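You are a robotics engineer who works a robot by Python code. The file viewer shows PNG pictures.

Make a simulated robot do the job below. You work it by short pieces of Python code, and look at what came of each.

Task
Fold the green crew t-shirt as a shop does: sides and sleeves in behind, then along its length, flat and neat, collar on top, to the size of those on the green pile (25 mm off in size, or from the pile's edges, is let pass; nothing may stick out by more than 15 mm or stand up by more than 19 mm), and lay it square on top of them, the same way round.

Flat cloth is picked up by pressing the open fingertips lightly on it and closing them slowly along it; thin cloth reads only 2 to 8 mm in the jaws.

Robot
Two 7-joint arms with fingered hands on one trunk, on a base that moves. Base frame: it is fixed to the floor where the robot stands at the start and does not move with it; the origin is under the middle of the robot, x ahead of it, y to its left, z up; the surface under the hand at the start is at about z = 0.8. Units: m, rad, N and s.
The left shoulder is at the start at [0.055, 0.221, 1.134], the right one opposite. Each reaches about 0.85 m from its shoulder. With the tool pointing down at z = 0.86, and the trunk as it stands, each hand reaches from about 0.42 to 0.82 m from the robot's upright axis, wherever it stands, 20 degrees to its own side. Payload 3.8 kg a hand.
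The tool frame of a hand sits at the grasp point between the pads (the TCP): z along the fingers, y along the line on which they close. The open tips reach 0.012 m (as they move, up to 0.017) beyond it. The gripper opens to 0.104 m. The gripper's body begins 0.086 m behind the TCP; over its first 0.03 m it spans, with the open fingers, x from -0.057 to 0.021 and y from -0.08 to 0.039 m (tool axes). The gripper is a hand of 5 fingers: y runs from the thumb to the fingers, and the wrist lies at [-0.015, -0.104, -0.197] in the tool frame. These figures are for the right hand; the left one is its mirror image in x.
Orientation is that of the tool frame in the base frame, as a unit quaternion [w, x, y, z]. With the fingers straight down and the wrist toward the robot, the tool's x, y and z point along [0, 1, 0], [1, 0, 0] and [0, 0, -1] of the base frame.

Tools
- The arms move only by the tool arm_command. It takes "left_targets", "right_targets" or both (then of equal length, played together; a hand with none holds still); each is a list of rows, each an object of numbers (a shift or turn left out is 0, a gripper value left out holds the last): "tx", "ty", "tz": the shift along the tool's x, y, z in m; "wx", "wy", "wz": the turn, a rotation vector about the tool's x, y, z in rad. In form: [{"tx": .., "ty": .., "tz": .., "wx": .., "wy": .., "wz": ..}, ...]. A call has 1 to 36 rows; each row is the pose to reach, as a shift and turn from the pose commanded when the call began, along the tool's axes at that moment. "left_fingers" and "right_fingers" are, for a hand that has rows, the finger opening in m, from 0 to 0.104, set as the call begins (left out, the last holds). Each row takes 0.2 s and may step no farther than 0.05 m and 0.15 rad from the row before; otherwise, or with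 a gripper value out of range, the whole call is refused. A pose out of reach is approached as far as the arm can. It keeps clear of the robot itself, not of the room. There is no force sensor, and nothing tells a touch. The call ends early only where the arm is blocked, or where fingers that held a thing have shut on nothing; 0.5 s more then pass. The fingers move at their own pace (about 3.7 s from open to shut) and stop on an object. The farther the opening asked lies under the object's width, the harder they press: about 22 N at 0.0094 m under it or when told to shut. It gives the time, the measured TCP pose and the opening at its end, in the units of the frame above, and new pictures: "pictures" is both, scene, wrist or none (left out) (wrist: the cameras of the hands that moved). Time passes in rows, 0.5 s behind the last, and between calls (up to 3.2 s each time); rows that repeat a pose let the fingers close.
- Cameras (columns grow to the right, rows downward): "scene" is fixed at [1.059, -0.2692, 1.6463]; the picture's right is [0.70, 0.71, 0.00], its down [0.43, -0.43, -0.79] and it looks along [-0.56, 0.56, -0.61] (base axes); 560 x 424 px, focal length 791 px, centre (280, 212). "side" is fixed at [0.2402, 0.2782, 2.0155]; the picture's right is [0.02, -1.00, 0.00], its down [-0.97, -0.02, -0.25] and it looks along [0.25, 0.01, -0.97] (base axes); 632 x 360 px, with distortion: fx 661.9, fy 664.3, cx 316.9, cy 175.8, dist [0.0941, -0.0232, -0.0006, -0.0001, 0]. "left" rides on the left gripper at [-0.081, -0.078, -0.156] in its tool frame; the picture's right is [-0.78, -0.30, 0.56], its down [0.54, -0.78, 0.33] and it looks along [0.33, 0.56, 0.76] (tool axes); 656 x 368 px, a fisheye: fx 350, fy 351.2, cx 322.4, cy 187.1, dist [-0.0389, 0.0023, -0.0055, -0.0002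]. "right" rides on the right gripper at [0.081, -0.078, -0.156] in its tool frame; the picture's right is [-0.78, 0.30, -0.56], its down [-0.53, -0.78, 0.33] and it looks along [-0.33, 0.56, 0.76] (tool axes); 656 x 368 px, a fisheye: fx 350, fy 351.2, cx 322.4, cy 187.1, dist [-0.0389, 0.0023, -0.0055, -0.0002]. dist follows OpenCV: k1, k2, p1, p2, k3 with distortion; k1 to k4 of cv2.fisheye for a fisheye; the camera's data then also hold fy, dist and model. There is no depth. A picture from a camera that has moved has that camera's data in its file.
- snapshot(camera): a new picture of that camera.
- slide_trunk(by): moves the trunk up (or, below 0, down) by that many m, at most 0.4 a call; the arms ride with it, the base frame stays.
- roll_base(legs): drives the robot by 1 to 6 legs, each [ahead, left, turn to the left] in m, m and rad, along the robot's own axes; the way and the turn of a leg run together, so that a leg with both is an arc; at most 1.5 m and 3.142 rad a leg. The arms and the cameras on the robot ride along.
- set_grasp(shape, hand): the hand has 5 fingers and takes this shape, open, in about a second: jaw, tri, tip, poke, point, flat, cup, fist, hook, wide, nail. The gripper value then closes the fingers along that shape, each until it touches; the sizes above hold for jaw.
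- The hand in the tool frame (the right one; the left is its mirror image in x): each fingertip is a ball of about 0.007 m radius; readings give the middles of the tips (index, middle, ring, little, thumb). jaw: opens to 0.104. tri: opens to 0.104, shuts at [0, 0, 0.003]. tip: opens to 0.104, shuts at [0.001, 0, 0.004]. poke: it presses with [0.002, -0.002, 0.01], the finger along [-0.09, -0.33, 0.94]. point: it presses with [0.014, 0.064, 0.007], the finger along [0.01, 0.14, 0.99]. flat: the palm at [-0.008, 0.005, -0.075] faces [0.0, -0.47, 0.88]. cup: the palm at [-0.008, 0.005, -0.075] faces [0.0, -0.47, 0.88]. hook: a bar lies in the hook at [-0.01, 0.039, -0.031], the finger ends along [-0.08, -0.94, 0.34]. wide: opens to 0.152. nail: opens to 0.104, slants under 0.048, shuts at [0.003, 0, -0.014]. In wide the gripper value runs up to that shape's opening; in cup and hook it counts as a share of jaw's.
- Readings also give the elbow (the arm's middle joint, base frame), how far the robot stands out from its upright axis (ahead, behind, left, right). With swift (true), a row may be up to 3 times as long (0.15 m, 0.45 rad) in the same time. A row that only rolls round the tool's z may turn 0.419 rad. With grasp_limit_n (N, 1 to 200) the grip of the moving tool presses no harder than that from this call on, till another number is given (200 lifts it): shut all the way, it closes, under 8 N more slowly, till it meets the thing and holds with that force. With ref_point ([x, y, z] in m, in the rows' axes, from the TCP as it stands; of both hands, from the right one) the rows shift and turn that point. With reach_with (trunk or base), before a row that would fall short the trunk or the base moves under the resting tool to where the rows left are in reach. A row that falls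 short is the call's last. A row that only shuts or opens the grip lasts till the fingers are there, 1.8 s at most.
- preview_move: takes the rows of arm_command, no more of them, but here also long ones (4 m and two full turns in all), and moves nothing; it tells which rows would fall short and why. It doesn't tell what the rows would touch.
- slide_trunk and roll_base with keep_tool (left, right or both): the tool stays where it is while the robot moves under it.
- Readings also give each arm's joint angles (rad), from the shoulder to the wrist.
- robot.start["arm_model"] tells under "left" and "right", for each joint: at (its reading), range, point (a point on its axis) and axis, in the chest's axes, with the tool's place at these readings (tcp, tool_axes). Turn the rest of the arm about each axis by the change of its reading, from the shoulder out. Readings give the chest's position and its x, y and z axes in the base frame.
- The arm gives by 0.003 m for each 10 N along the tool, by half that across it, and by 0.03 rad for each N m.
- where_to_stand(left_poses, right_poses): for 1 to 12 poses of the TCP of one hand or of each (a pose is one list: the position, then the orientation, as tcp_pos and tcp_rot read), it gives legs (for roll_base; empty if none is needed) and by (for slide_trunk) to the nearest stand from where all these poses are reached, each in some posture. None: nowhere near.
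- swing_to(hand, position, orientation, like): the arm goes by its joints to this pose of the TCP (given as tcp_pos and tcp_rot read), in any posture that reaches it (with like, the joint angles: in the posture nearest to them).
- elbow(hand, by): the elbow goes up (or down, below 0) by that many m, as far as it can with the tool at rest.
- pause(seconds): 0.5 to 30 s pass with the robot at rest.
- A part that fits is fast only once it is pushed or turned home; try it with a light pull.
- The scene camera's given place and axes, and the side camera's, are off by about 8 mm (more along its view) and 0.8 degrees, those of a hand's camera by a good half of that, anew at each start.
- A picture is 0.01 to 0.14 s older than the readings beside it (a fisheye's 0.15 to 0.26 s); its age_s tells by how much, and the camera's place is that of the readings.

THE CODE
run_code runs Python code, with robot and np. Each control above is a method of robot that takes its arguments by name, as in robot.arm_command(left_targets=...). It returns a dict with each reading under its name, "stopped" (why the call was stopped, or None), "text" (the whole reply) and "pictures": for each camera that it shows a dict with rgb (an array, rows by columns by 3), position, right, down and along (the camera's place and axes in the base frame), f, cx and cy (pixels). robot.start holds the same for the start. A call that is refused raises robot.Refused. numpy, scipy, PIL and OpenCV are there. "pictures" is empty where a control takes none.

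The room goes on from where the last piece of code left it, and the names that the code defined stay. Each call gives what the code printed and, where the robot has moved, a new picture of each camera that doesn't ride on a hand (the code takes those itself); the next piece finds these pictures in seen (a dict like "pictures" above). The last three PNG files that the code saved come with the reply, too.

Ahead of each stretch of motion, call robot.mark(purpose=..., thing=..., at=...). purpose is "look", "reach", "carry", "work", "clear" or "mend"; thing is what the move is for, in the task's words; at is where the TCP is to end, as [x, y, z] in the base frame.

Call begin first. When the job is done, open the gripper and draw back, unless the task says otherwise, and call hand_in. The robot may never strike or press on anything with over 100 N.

Request:
begin()

```text
The code runs in /workdir/runs/start0.
time_s: 0.0
left_tcp_pos: [0.3523, 0.4802, 1.081]
left_tcp_rot: [0.001, 0.709, 0.705, -0.003]
left_finger_gap: 0.1038
left_shape: jaw
left_fingertips: [[-0.0058, 0.0587, 0.0029], [0.0112, 0.0594, 0.0033], [0.0279, 0.0595, 0.0003], [0.0441, 0.0569, -0.0192], [0.0, -0.0595, 0.0021]]
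left_joint angles: [-0.4, 1.148, 1.302, 2.077, 1.482, -1.707, 0.098]
left_elbow: [0.012, 0.4991, 1.0501]
right_tcp_pos: [0.4258, 0.0789, 1.0972]
right_tcp_rot: [-0.004, 0.708, 0.706, 0.0]
right_finger_gap: 0.1038
right_shape: jaw
right_fingertips: [[0.0059, 0.0583, 0.0029], [-0.0106, 0.0586, 0.0036], [-0.028, 0.0593, 0.0003], [-0.0428, 0.0566, -0.0186], [-0.0004, -0.0595, 0.0023]]
right_joint angles: [2.142, 0.244, -1.456, 1.845, -1.768, 1.684, -1.559]
right_elbow: [0.3191, -0.2632, 1.2541]
trunk travel left (down, up): [-0.213, 0.244]
robot x, y, heading: [0.001, -0.0009, -0.002]
stands out: [0.5, 0.32, 0.56, 0.32]
chest position: [0.0154, 0.0002, 1.1396]
chest axes: [[0.9878, -0.0001, -0.1559], [0.0, 1.0, -0.0001], [0.1559, 0.0001, 0.9878]]
at 0 s; pictures: scene, side
```

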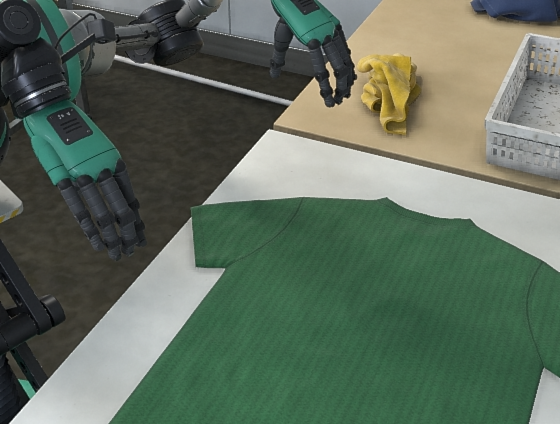

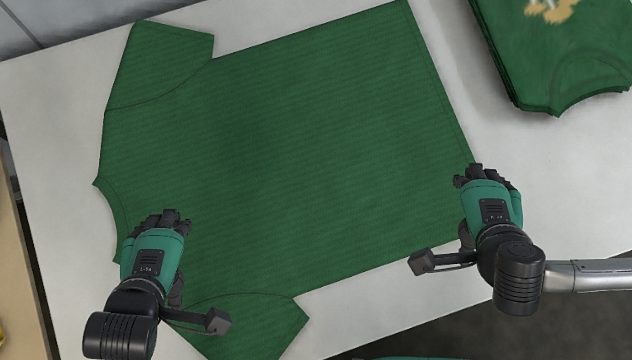

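```python
import numpy as np, cv2
from PIL import Image
print(robot.start.keys())
for k,v in robot.start.items():
    if k not in('pictures','text'): print(k,v)
P={}
for c in ['scene','side','left','right']:
    r=robot.snapshot(camera=c)
    p=r['pictures'][c]; P[c]=p
    print(c,{k:v for k,v in p.items() if k!='rgb'})
def sv(name,rgb,s=2):
    im=Image.fromarray(rgb); im=im.resize((int(im.width*s),int(im.height*s)),Image.BICUBIC); im.save(name)
sv('side.png',P['side']['rgb'],2.5); sv('left.png',P['left']['rgb']); sv('right.png',P['right']['rgb'])
```

```text
dict_keys(['stopped', 'text', 'time_s', 'left_tcp_pos', 'left_tcp_rot', 'left_finger_gap', 'left_shape', 'left_fingertips', 'left_joint angles', 'left_elbow', 'right_tcp_pos', 'right_tcp_rot', 'right_finger_gap', 'right_shape', 'right_fingertips', 'right_joint angles', 'right_elbow', 'trunk travel left (down, up)', 'robot x, y, heading', 'stands out', 'chest position', 'chest axes', 'pictures', 'arm_model'])
stopped None
time_s 0.0
left_tcp_pos [0.3523, 0.4802, 1.081]
left_tcp_rot [0.001, 0.709, 0.705, -0.003]
left_finger_gap 0.1038
left_shape jaw
left_fingertips [[-0.0058, 0.0587, 0.0029], [0.0112, 0.0594, 0.0033], [0.0279, 0.0595, 0.0003], [0.0441, 0.0569, -0.0192], [0.0, -0.0595, 0.0021]]
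left_joint angles [-0.4, 1.148, 1.302, 2.077, 1.482, -1.707, 0.098]
left_elbow [0.012, 0.4991, 1.0501]
right_tcp_pos [0.4258, 0.0789, 1.0972]
right_tcp_rot [-0.004, 0.708, 0.706, 0.0]
right_finger_gap 0.1038
right_shape jaw
right_fingertips [[0.0059, 0.0583, 0.0029], [-0.0106, 0.0586, 0.0036], [-0.028, 0.0593, 0.0003], [-0.0428, 0.0566, -0.0186], [-0.0004, -0.0595, 0.0023]]
right_joint angles [2.142, 0.244, -1.456, 1.845, -1.768, 1.684, -1.559]
right_elbow [0.3191, -0.2632, 1.2541]
trunk travel left (down, up) [-0.213, 0.244]
robot x, y, heading [0.001, -0.0009, -0.002]
stands out [0.5, 0.32, 0.56, 0.32]
chest position [0.0154, 0.0002, 1.1396]
chest axes [[0.9878, -0.0001, -0.1559], [0.0, 1.0, -0.0001], [0.1559, 0.0001, 0.9878]]
arm_model {'left': {'at': [-0.40003, 1.14878, 1.30236, 2.07659, 1.48266, -1.70693, 0.09687], 'range': [[-1.15192, 2.96706], [-0.40143, 2.56563], [-2.56563, 2.56563], [0.03491, 2.51327], [-2.86234, 2.86234], [-2.00713, 2.00713], [-3.00197, 3.00197]], 'point': [[0.0397, 0.1519, 0.0003], [0.0397, 0.2209, 0.0003], [0.0258, 0.3009, -0.0328], [0.0105, 0.499, -0.089], [0.0768, 0.5182, -0.0045], [0.2084, 0.4966, 0.1742], [0.2478, 0.4962, 0.1358]], 'axis': [[0.0, -1.0, -0.0001], [0.9212, 0.0001, -0.3892], [0.1595, -0.9123, 0.3773], [0.7941, -0.1085, -0.5981], [-0.5904, 0.0966, -0.8013], [-0.0743, -0.9951, -0.0653], [-0.7162, 0.0077, 0.6979]], 'slides': [False, False, False, False, False, False, False], 'tcp': [0.3415, 0.48, -0.0048], 'tool_axes': [[0.0067, 1.0, -0.0041], [0.9884, -0.0061, 0.152], [0.1519, -0.0051, -0.9884]]}, 'right': {'at': [2.14169, 0.2447, -1.4563, 1.84551, -1.76784, 1.68372, -1.55858], 'range': [[-1.15192, 2.96706], [-0.40143, 2.56563], [-2.56563, 2.56563], [0.03491, 2.51327], [-2.86234, 2.86234], [-2.00713, 2.00713], [-3.00197, 3.00197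]], 'point': [[0.0397, -0.1522, 0.0002], [0.0397, -0.2213, 0.0002], [0.1113, -0.2425, 0.0461], [0.2823, -0.2635, 0.16], [0.2976, -0.1584, 0.1847], [0.2784, 0.0631, 0.2016], [0.3178, 0.0632, 0.1632]], 'axis': [[0.0, -1.0, -0.0001], [0.5406, 0.0001, -0.8413], [0.8162, -0.2424, 0.5244], [-0.5603, -0.111, 0.8208], [-0.086, 0.9934, 0.0756], [-0.6982, -0.0059, -0.7159], [0.7159, 0.0017, -0.6982]], 'slides': [False, False, False, False, False, False, False], 'tcp': [0.4116, 0.0787, 0.0225], 'tool_axes': [[0.0032, 1.0, 0.0057], [0.9884, -0.004, 0.1515], [0.1515, 0.0051, -0.9884]]}}
scene {'position': array([ 1.059 , -0.2692,  1.6463]), 'right': array([0.7026, 0.7116, 0.    ]), 'down': array([ 0.4336, -0.4281, -0.7929]), 'along': array([-0.5643,  0.5571, -0.6093]), 'f': 791.2, 'cx': 280.0, 'cy': 212.0, 'age_s': 0.029}
side {'position': array([0.2402, 0.2782, 2.0155]), 'right': array([ 0.0247, -0.9997,  0.    ]), 'down': array([-0.9671, -0.0239, -0.2534]), 'along': array([ 0.2533,  0.0063, -0.9674]), 'f': 661.9, 'cx': 316.9, 'cy': 175.8, 'fy': 664.3, 'dist': array([ 0.0941, -0.0232, -0.0006, -0.0001,  0.    ]), 'model': 'radial', 'age_s': 0.031}
left {'position': array([0.274 , 0.4008, 1.2379]), 'right': array([-0.3024, -0.7762, -0.5533]), 'down': array([-0.7741,  0.5387, -0.3325]), 'along': array([ 0.5562,  0.3277, -0.7637]), 'f': 350.0, 'cx': 322.4, 'cy': 187.1, 'fy': 351.2, 'dist': array([-0.0389,  0.0023, -0.0055, -0.0002]), 'model': 'fisheye', 'age_s': 0.2}
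right {'position': array([0.3493, 0.16  , 1.2546]), 'right': array([ 0.2942, -0.7811,  0.5508]), 'down': array([-0.78  , -0.5291, -0.3339]), 'along': array([ 0.5523, -0.3314, -0.765 ]), 'f': 350.0, 'cx': 322.4, 'cy': 187.1, 'fy': 351.2, 'dist': array([-0.0389,  0.0023, -0.0055, -0.0002]), 'model': 'fisheye', 'age_s': 0.168}
at 0 s; pictures: side.png, left.png, right.png
```

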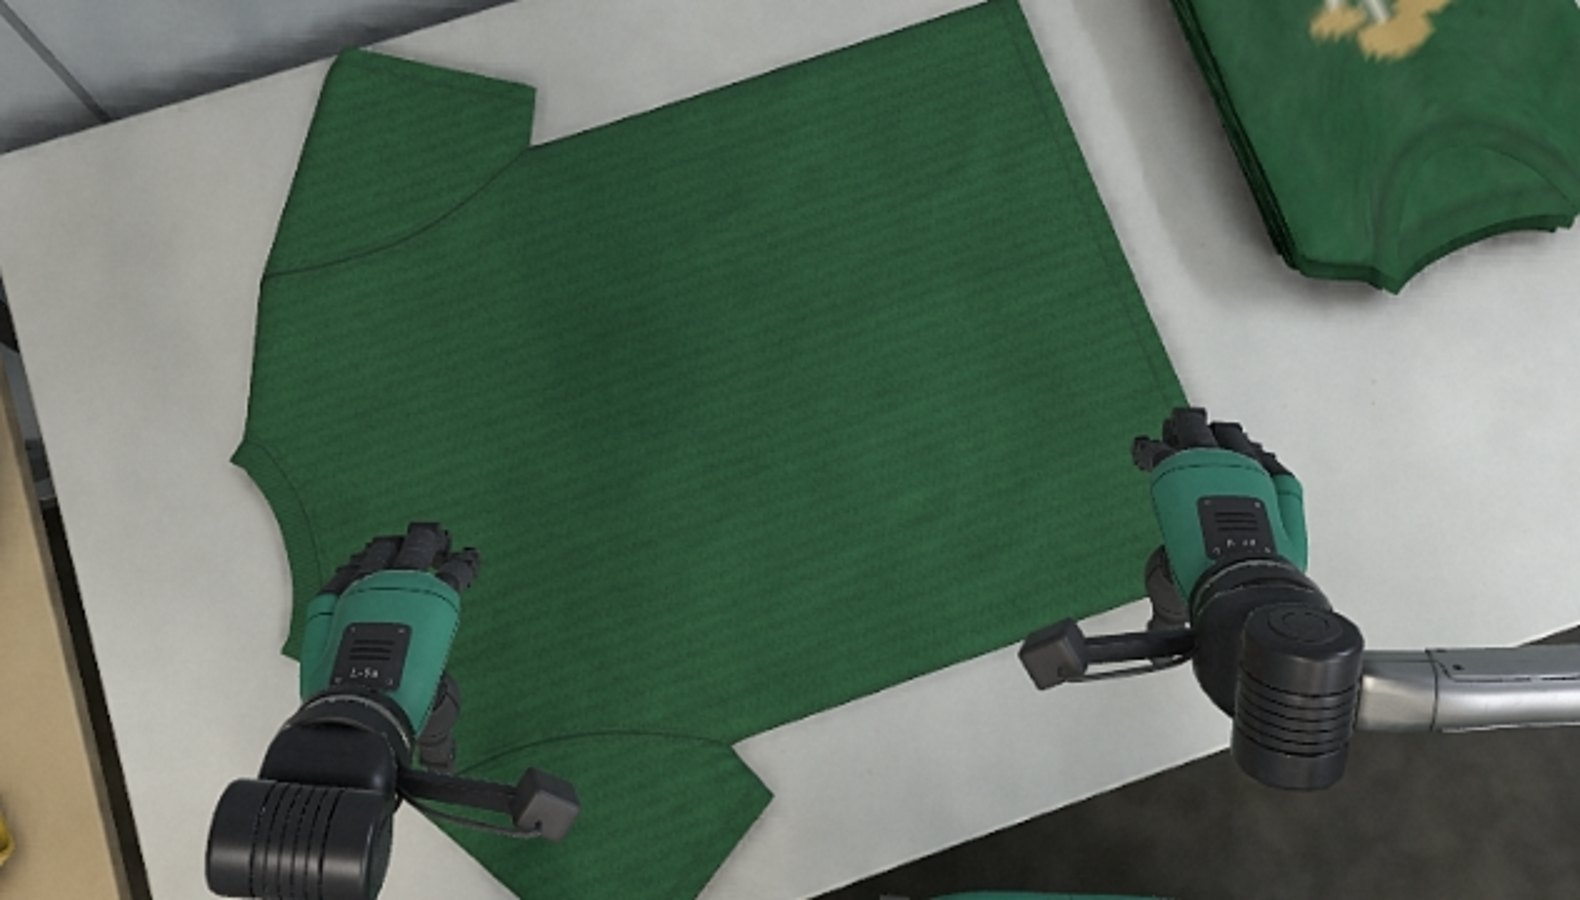

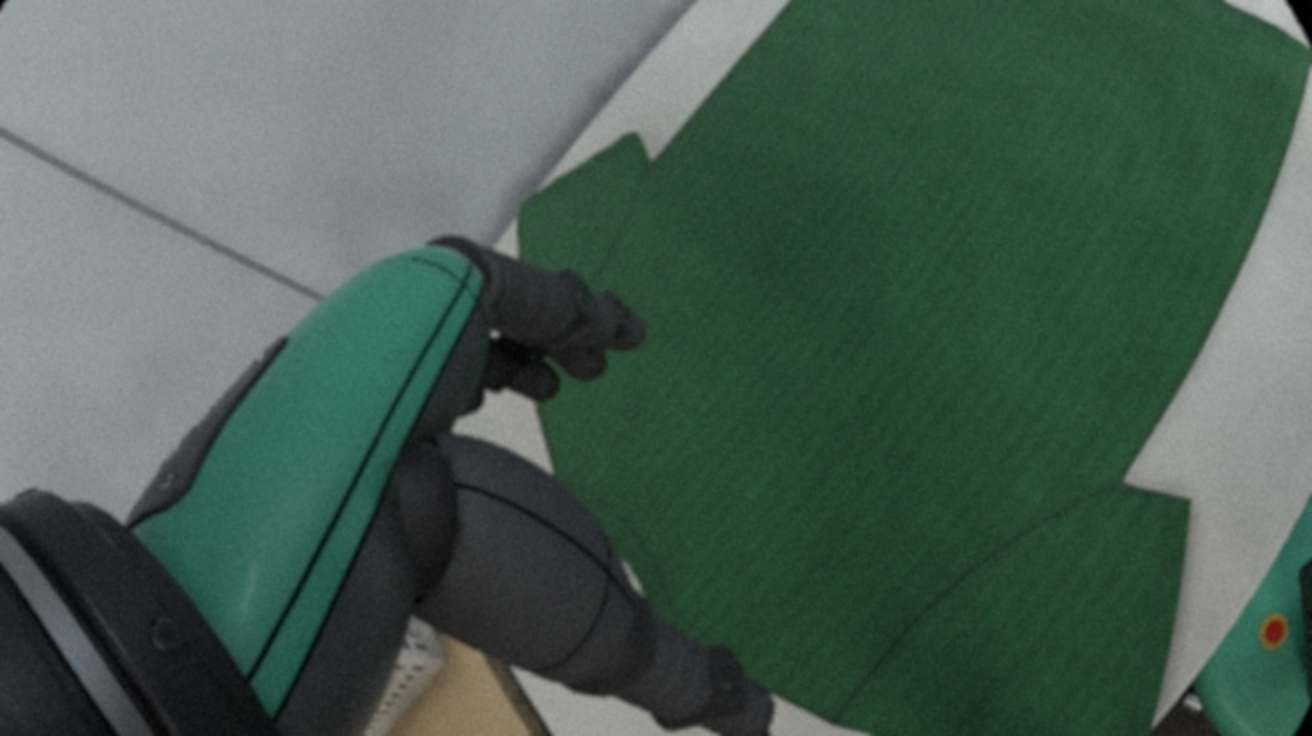

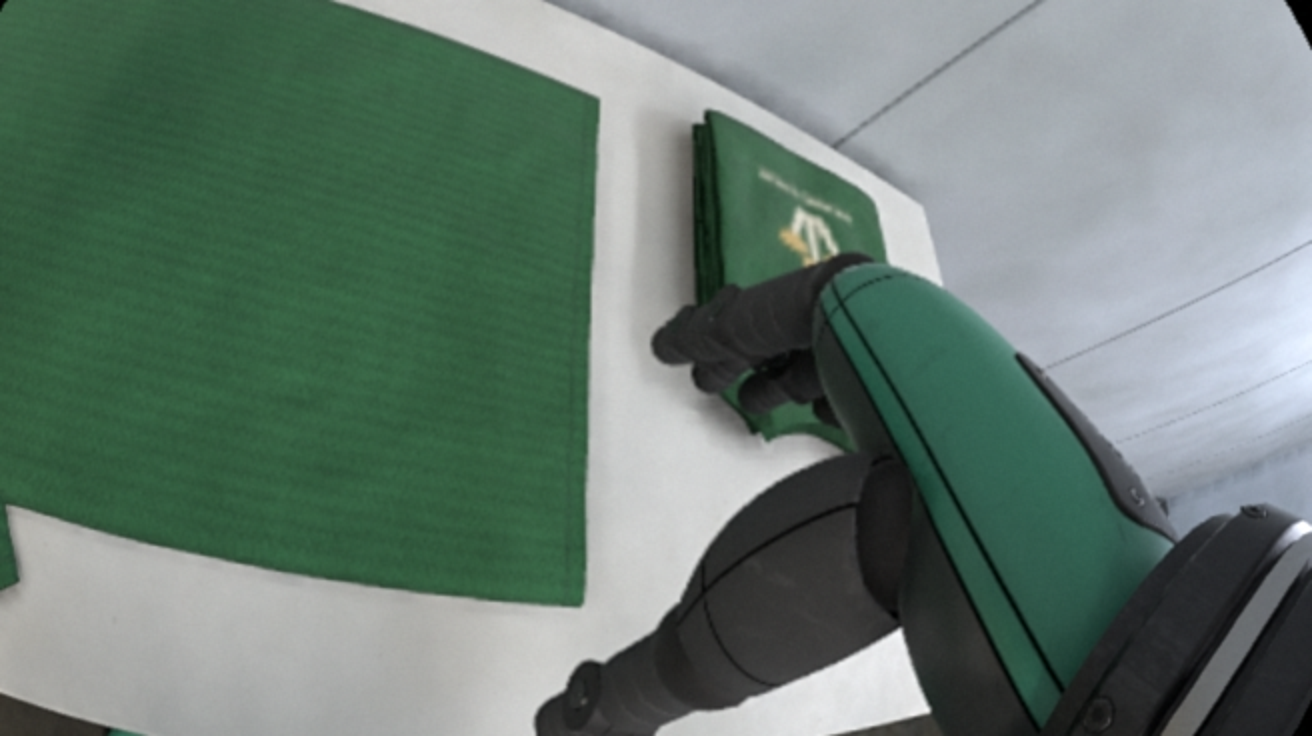

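```python
def proj(p,X):
    X=np.asarray(X,float); d=X-p['position']
    x=d@p['right']; y=d@p['down']; z=d@p['along']
    fy=p.get('fy',p['f']); m=p.get('model')
    if m=='fisheye':
        r=np.hypot(x,y); th=np.arctan2(r,z); k=p['dist']
        thd=th*(1+k[0]*th**2+k[1]*th**4+k[2]*th**6+k[3]*th**8)
        s=thd/np.maximum(r,1e-9); u=p['f']*x*s+p['cx']; v=fy*y*s+p['cy']
        bad=th>1.35
    else:
        a=x/z;b=y/z
        if m=='radial':
            k=p['dist']; r2=a*a+b*b; rad=1+k[0]*r2+k[1]*r2**2+k[4]*r2**3
            a,b=a*rad+2*k[2]*a*b+k[3]*(r2+2*a*a), b*rad+k[2]*(r2+2*b*b)+2*k[3]*a*b
            bad=(z<=0)|(r2>1)
        else: bad=z<=0
        u=p['f']*a+p['cx']; v=fy*b+p['cy']
    u=np.where(bad,-1e4,u); v=np.where(bad,-1e4,v)
    return np.stack([u,v],-1)
def ray(p,uv):
    fy=p.get('fy',p['f']); m=p.get('model')
    K=np.array([[p['f'],0,p['cx']],[0,fy,p['cy']],[0,0,1.]])
    pts=np.array(uv,float).reshape(-1,1,2)
    if m=='fisheye':
        a=(pts[:,0,0]-p['cx'])/p['f']; b=(pts[:,0,1]-p['cy'])/fy; thd=np.hypot(a,b); th=thd.copy(); k=p['dist']
        for _ in range(30): th=thd/(1+k[0]*th**2+k[1]*th**4+k[2]*th**6+k[3]*th**8)
        s=np.sin(th)/np.maximum(thd,1e-9); d=np.stack([a*s,b*s,np.cos(th)],-1)
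    else:
        n=cv2.undistortPoints(pts,K,np.array(p['dist']) if m=='radial' else None)[:,0]
        d=np.c_[n,np.ones(len(n))]
    D=d[:,:1]*p['right']+d[:,1:2]*p['down']+d[:,2:3]*p['along']
    return D/np.linalg.norm(D,axis=1,keepdims=True)
def onz(p,uv,z=0.8):
    D=ray(p,uv); t=(z-p['position'][2])/D[:,2]
    return p['position']+D*t[:,None]
def tri(obs):
    A=np.zeros((3,3));b=np.zeros(3)
    for p,uv in obs:
        d=ray(p,uv)[0]; M=np.eye(3)-np.outer(d,d); A+=M; b+=M@p['position']
    X=np.linalg.solve(A,b)
    return X,[np.round(proj(p,X)-np.array(uv),1) for p,uv in obs]
def ortho(p,z=0.8,xr=(0.1,1.3),yr=(-0.7,1.0),s=900,grid=True):
    H=int((xr[1]-xr[0])*s);W=int((yr[1]-yr[0])*s)
    xx=xr[1]-np.arange(H)/s; yy=yr[1]-np.arange(W)/s
    X=np.stack([np.repeat(xx[:,None],W,1),np.repeat(yy[None],H,0),np.full((H,W),z)],-1)
    uv=proj(p,X).astype(np.float32)
    im=cv2.remap(p['rgb'],uv[...,0],uv[...,1],cv2.INTER_CUBIC).copy()
    if grid:
        for x in np.arange(np.ceil(xr[0]*10)/10,xr[1],0.1):
            r=int(round((xr[1]-x)*s)); cv2.line(im,(0,r),(W,r),(255,255,0),1); cv2.putText(im,'%.1f'%x,(2,r-2),0,0.5,(255,0,0),1)
        for y in np.arange(np.ceil(yr[0]*10)/10,yr[1],0.1):
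            c=int(round((yr[1]-y)*s)); cv2.line(im,(c,0),(c,H),(255,255,0),1); cv2.putText(im,'%.1f'%y,(c+2,14),0,0.5,(255,0,0),1)
    return im
for c in ['side','right','scene']:
    Image.fromarray(ortho(P[c])).save('o_%s.png'%c)
```

```text
at 0 s; pictures: o_side.png, o_right.png, o_scene.png
```

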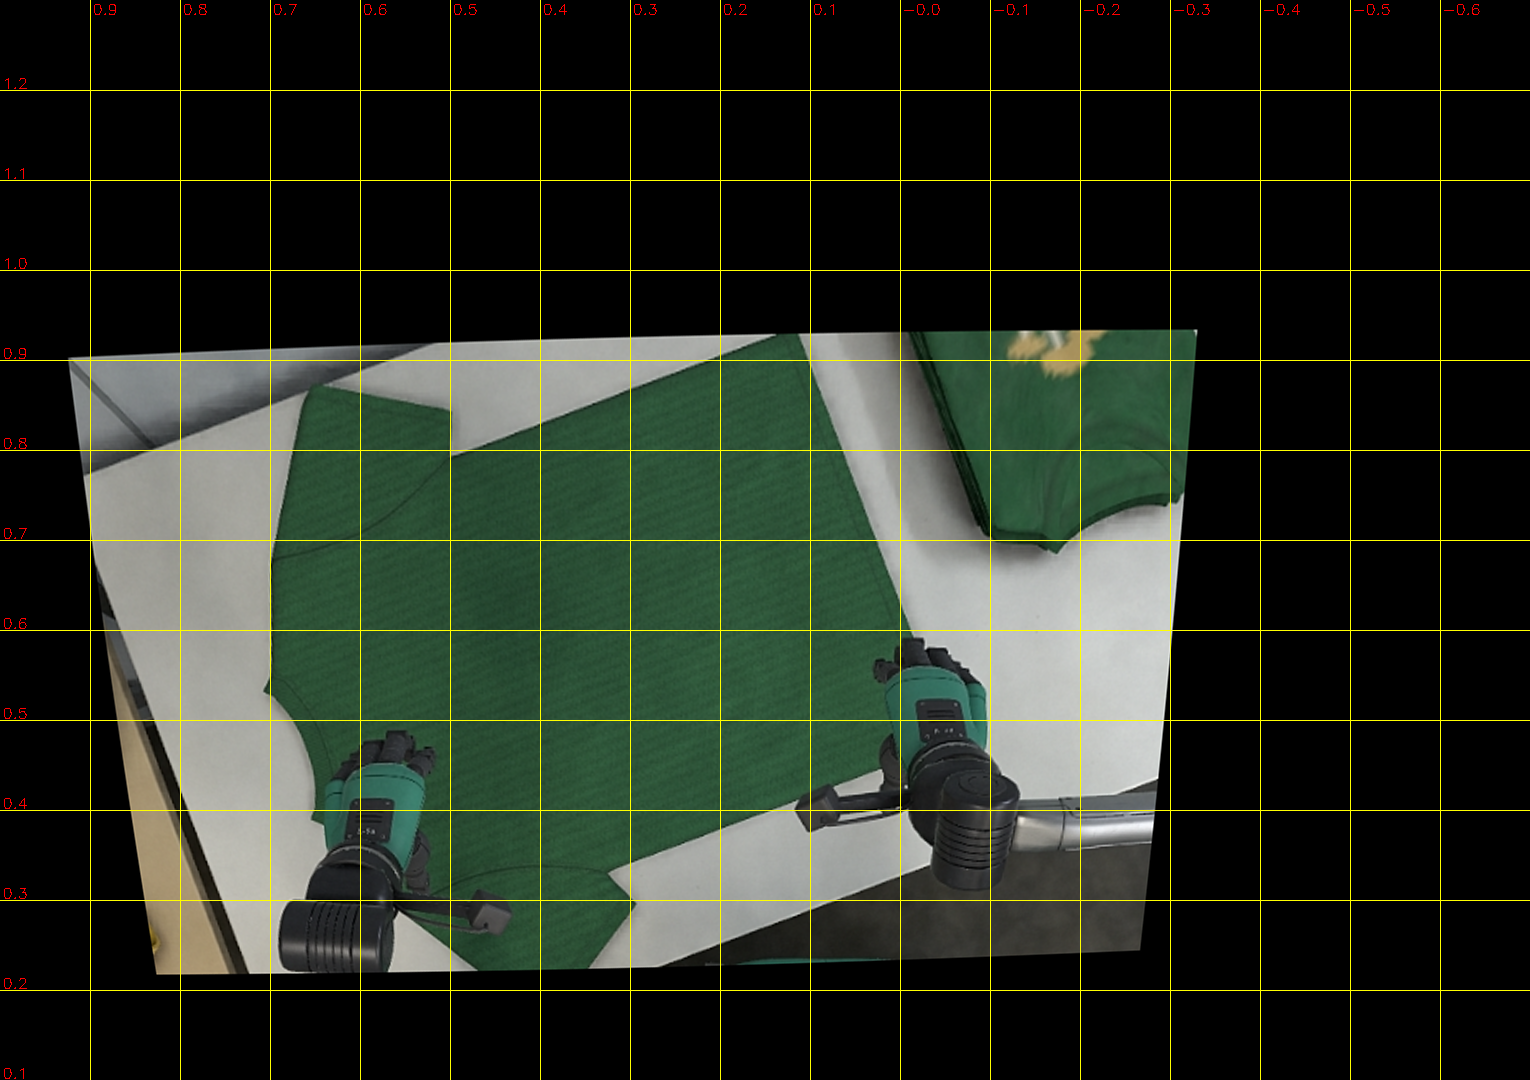

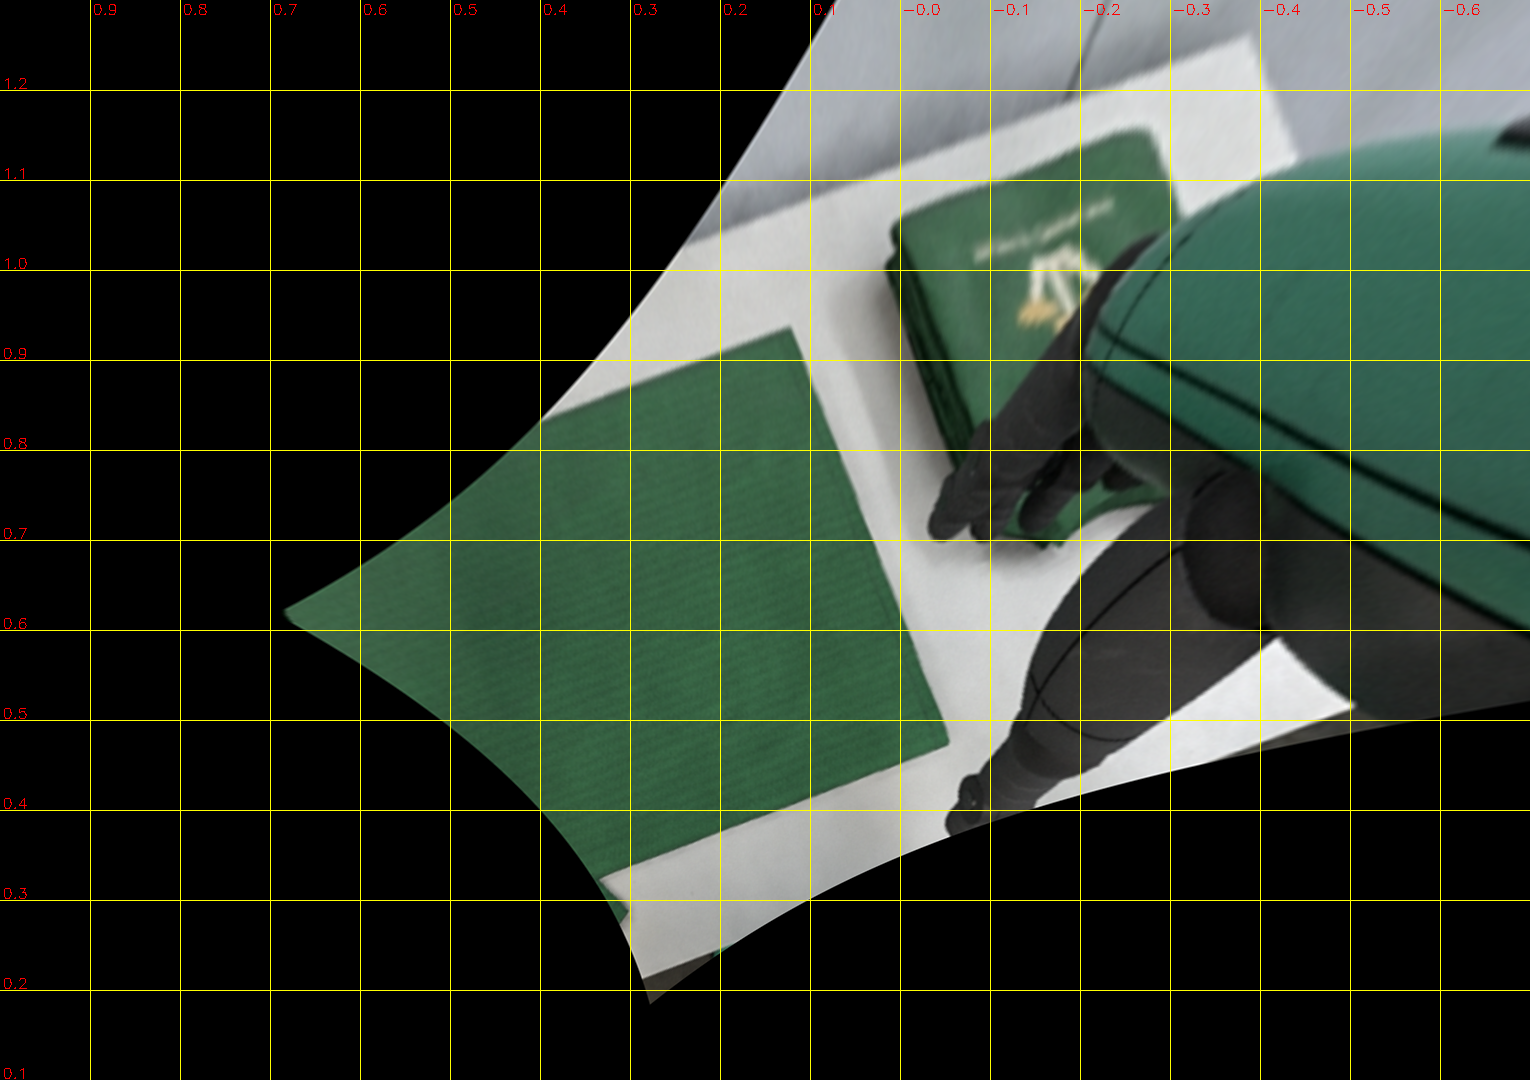

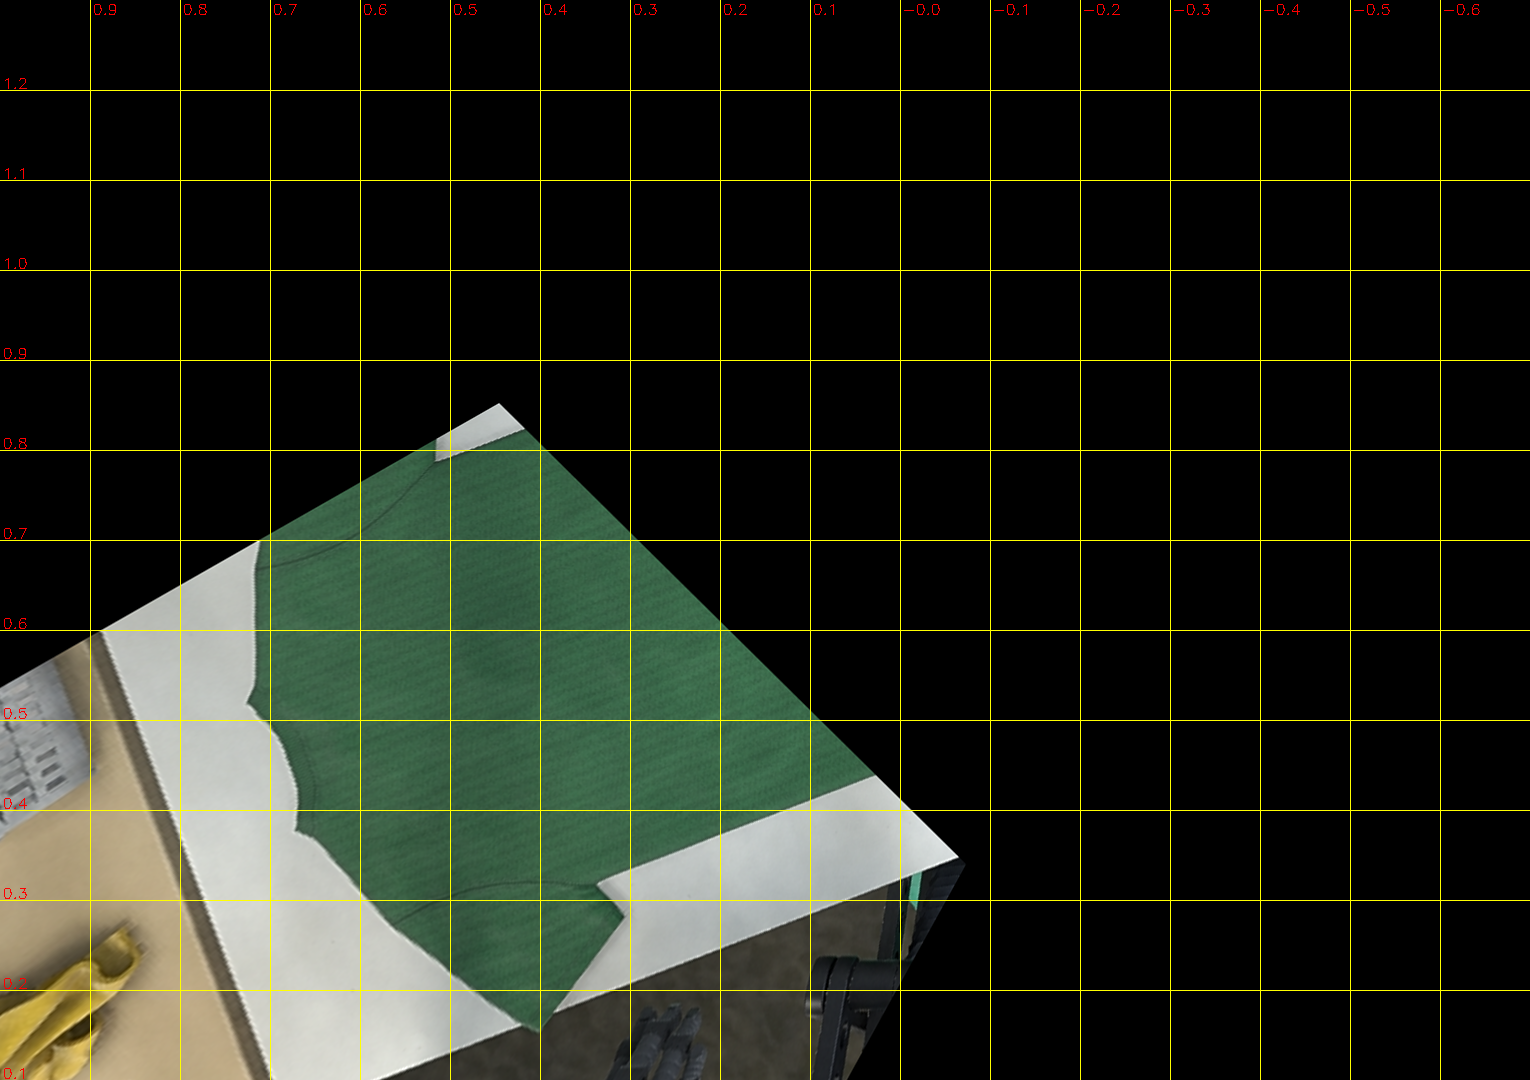

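```python
def avg(c,n=6):
    ps=[robot.snapshot(camera=c)['pictures'][c] for _ in range(n)]
    p=dict(ps[-1]); p['rgb']=np.mean([q['rgb'].astype(float) for q in ps],0).round().astype(np.uint8); 
    print(c,np.std([q['rgb'].astype(float) for q in ps],0).mean())
    return p
for c in P: P[c]=avg(c,3)
P0=dict(P)
def crop(rgb,x0,y0,x1,y1,s=6,step=20,gain=1.0):
    im=cv2.resize(np.clip(rgb[y0:y1,x0:x1].astype(float)*gain,0,255).astype(np.uint8),None,fx=s,fy=s,interpolation=cv2.INTER_CUBIC)
    for x in range((x0//step+1)*step,x1,step):
        c=int((x-x0+0.5)*s); cv2.line(im,(c,0),(c,10),(255,0,0),1); cv2.putText(im,str(x),(c+2,22),0,0.45,(255,0,0),1)
    for y in range((y0//step+1)*step,y1,step):
        c=int((y-y0+0.5)*s); cv2.line(im,(0,c),(10,c),(255,0,0),1); cv2.putText(im,str(y),(12,c+4),0,0.45,(255,0,0),1)
    return im
Image.fromarray(crop(P['side']['rgb'],450,0,632,135,8,gain=1.5)).save('a.png')
Image.fromarray(crop(P['right']['rgb'],320,30,490,240,6,gain=1.4)).save('b.png')
sv('c.png',P['scene']['rgb'],2.5)
```

```text
scene 0.5422446538678156
side 0.7172802646391234
left 3.8549128921588762
right 1.7982322327348954
at 0 s; pictures: a.png, b.png, c.png
```

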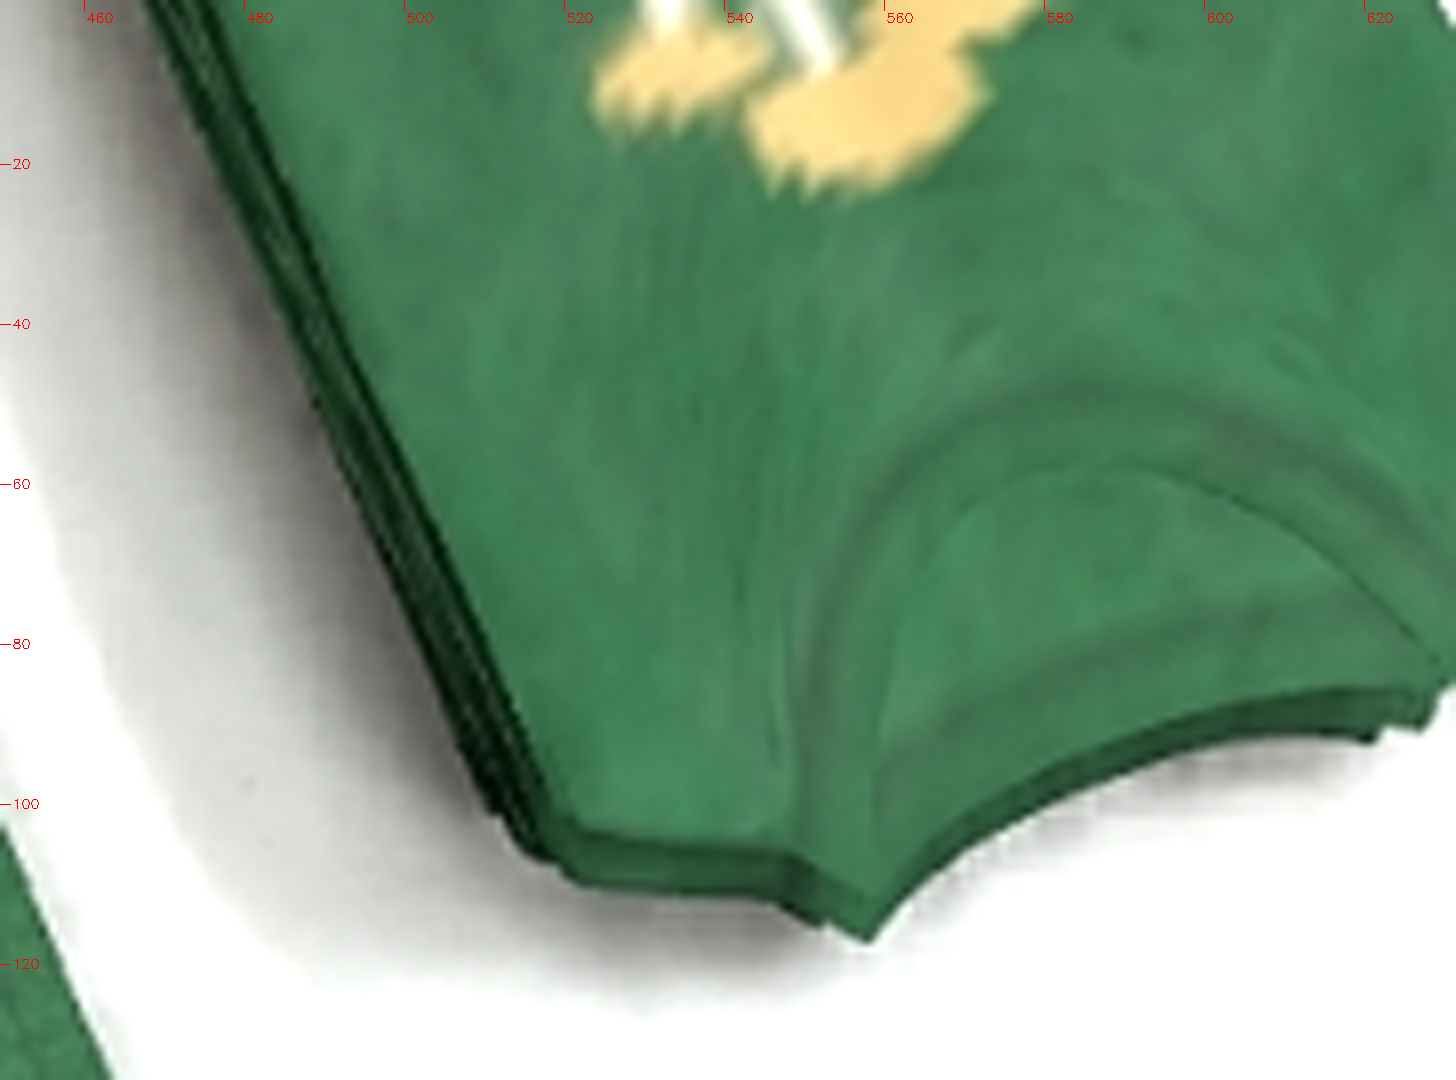

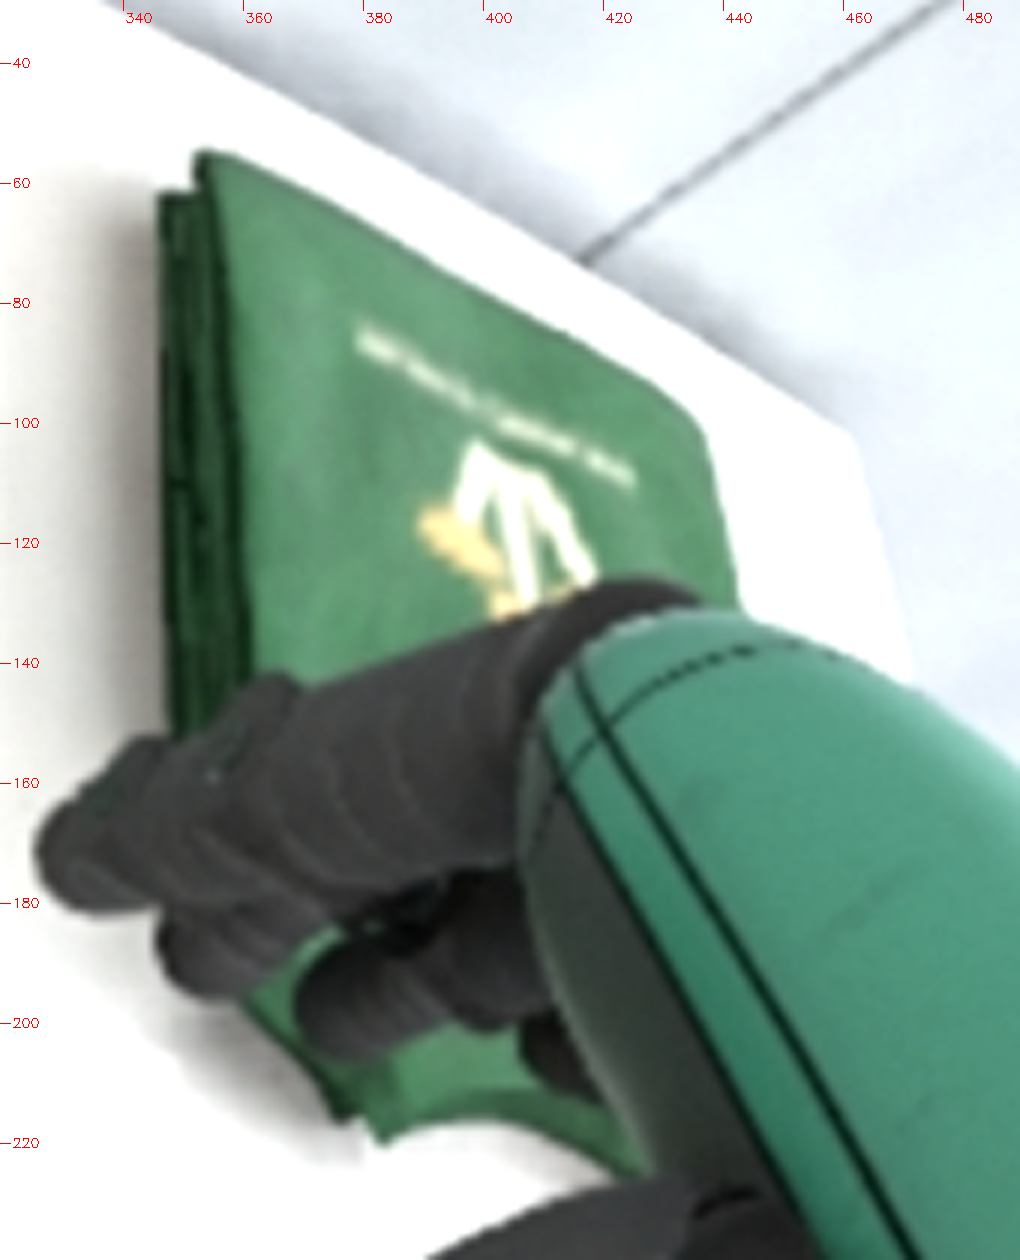

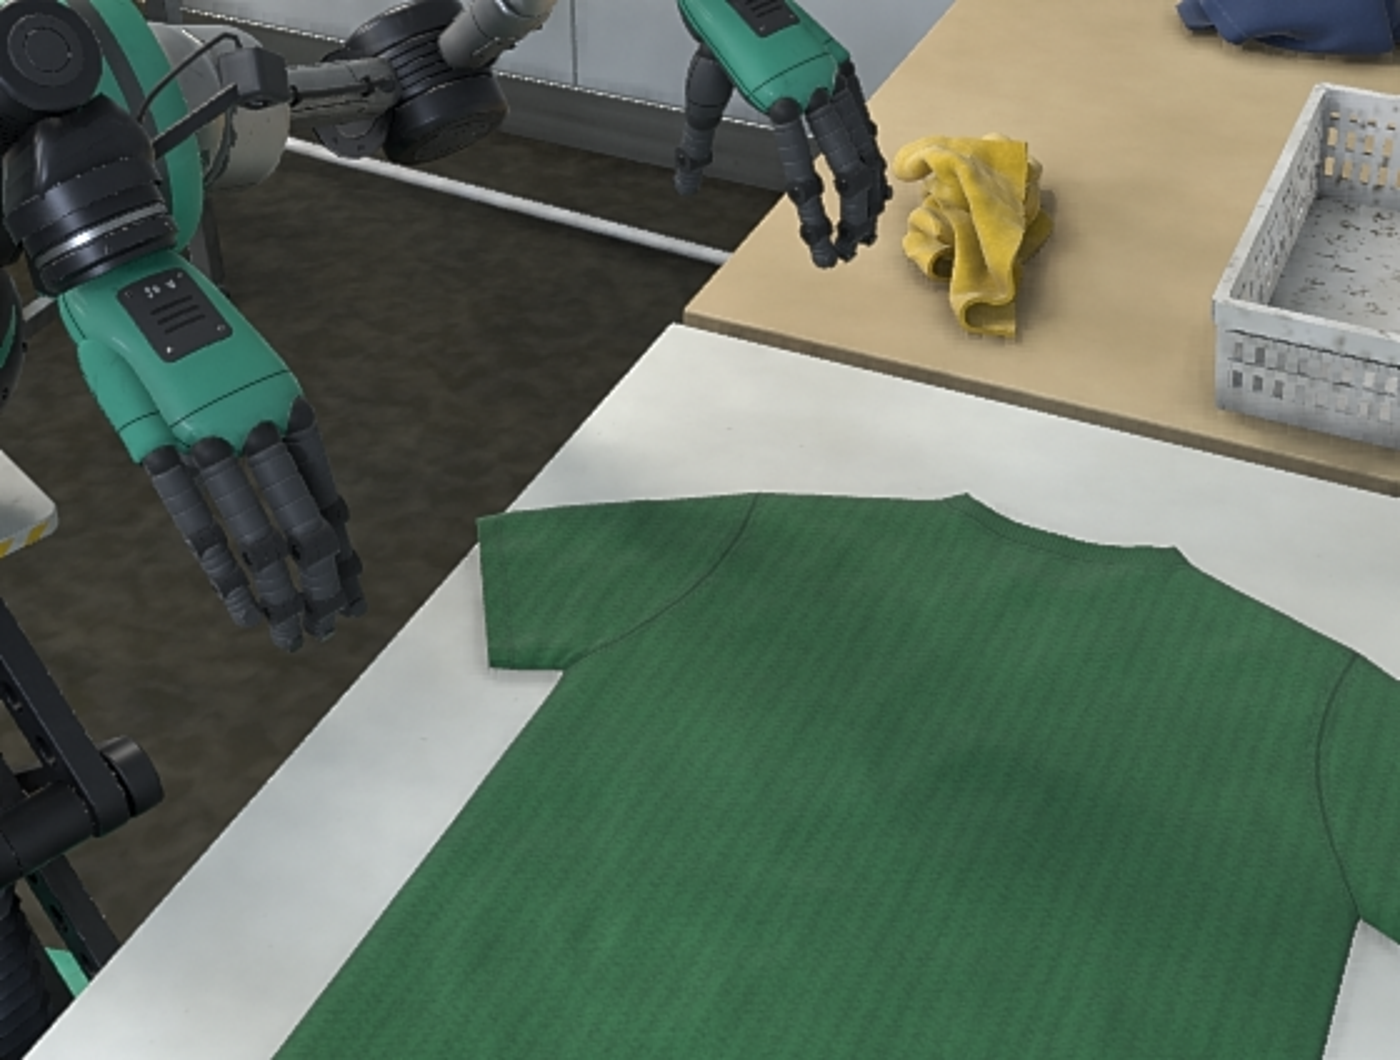

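```python
from scipy.spatial.transform import Rotation as Rot
from scipy.optimize import least_squares
from scipy.ndimage import map_coordinates, gaussian_filter
TH=np.radians(20.6)
def toT(X):
    X=np.asarray(X,float); c,s=np.cos(TH),np.sin(TH); Y=X.copy()
    Y[...,0]=c*X[...,0]+s*X[...,1]; Y[...,1]=-s*X[...,0]+c*X[...,1]; return Y
def toB(X):
    X=np.asarray(X,float); c,s=np.cos(TH),np.sin(TH); Y=X.copy()
    Y[...,0]=c*X[...,0]-s*X[...,1]; Y[...,1]=s*X[...,0]+c*X[...,1]; return Y
# polygon in table frame (v,u)
poly=np.array([[0.426,-0.217],[0.920,-0.216],[0.917,0.195],[0.965,0.170],[1.046,0.303],[0.882,0.427],[0.752,0.472],[0.585,0.472],[0.4545,0.427],[0.288,0.325],[0.374,0.185],[0.420,0.194]])
segs=[(0,1),(1,2),(2,3),(3,4),(4,5),(5,6),(7,8),(8,9),(9,10),(10,11),(11,0)]
def edgepts(p,A,B,z=0.802,n=None,w=0.03):
    g=p['rgb'].astype(float); R=g[...,0]
    L=np.linalg.norm(B-A); n=n or max(4,int(L/0.012)); out=[]
    d=(B-A)/L; nrm=np.array([d[1],-d[0]])
    for t in np.linspace(0.2 if L<0.2 else 0.06,0.8 if L<0.2 else 0.94,n):
        c=A+(B-A)*t; ss=np.linspace(-w,w,121)
        X=toB(np.c_[c+ss[:,None]*nrm,np.full(len(ss),z)]); uv=proj(p,X)
        ok=(uv[:,0]>2)&(uv[:,0]<g.shape[1]-3)&(uv[:,1]>2)&(uv[:,1]<g.shape[0]-3)
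        if ok.sum()<60: continue
        uv=uv[ok]
        r=map_coordinates(R,[uv[:,1],uv[:,0]],order=1); gg=map_coordinates(g[...,1],[uv[:,1],uv[:,0]],order=1); bb=map_coordinates(g[...,2],[uv[:,1],uv[:,0]],order=1)
        green=(gg-r>20)&(gg-bb>18); white=(r>125)&(abs(gg-r)<12)
        idx=np.where(white)[0]; 
        if len(idx)<8 or green.sum()<8: continue
        gi=np.where(green)[0]
        i0=gi[0]; wi=idx[idx>i0]
        if len(wi)<6: continue
        j=wi[0]; 
        if not green[max(0,j-14):j].any(): continue
        hi=np.median(r[j+4:j+14]) if j+6<len(r) else r[-1]; lo=np.median(r[green]); th=(hi+lo)/2
        k=i0+np.argmax(r[i0:]>th)
        if k<1: continue
        f=(th-r[k-1])/(r[k]-r[k-1]); out.append(uv[k-1]*(1-f)+uv[k]*f)
    return np.array(out).reshape(-1,2)
E={}
for c in P:
    im=cv2.resize(P[c]['rgb'],None,fx=2,fy=2)
    for s in segs:
        e=edgepts(P[c],poly[s[0]],poly[s[1]])
        if len(e)>=3: E[c,s]=e
        for q in e: cv2.circle(im,(int(q[0]*2+.5),int(q[1]*2+.5)),2,(255,0,0),-1)
    if c!='scene': Image.fromarray(im).save('e_%s.png'%c)
print({k:len(v) for k,v in E.items()})
```

```text
{('scene', (1, 2)): 6, ('scene', (5, 6)): 11, ('scene', (7, 8)): 11, ('scene', (8, 9)): 15, ('scene', (9, 10)): 12, ('scene', (10, 11)): 4, ('scene', (11, 0)): 27, ('side', (0, 1)): 32, ('side', (1, 2)): 32, ('side', (2, 3)): 4, ('side', (3, 4)): 10, ('side', (4, 5)): 16, ('side', (5, 6)): 11, ('side', (8, 9)): 6, ('side', (9, 10)): 4, ('side', (10, 11)): 4, ('side', (11, 0)): 24, ('left', (5, 6)): 3, ('left', (7, 8)): 3, ('left', (10, 11)): 4, ('left', (11, 0)): 31, ('right', (0, 1)): 41, ('right', (1, 2)): 23, ('right', (11, 0)): 34}
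at 0 s; pictures: e_side.png, e_left.png, e_right.png
```

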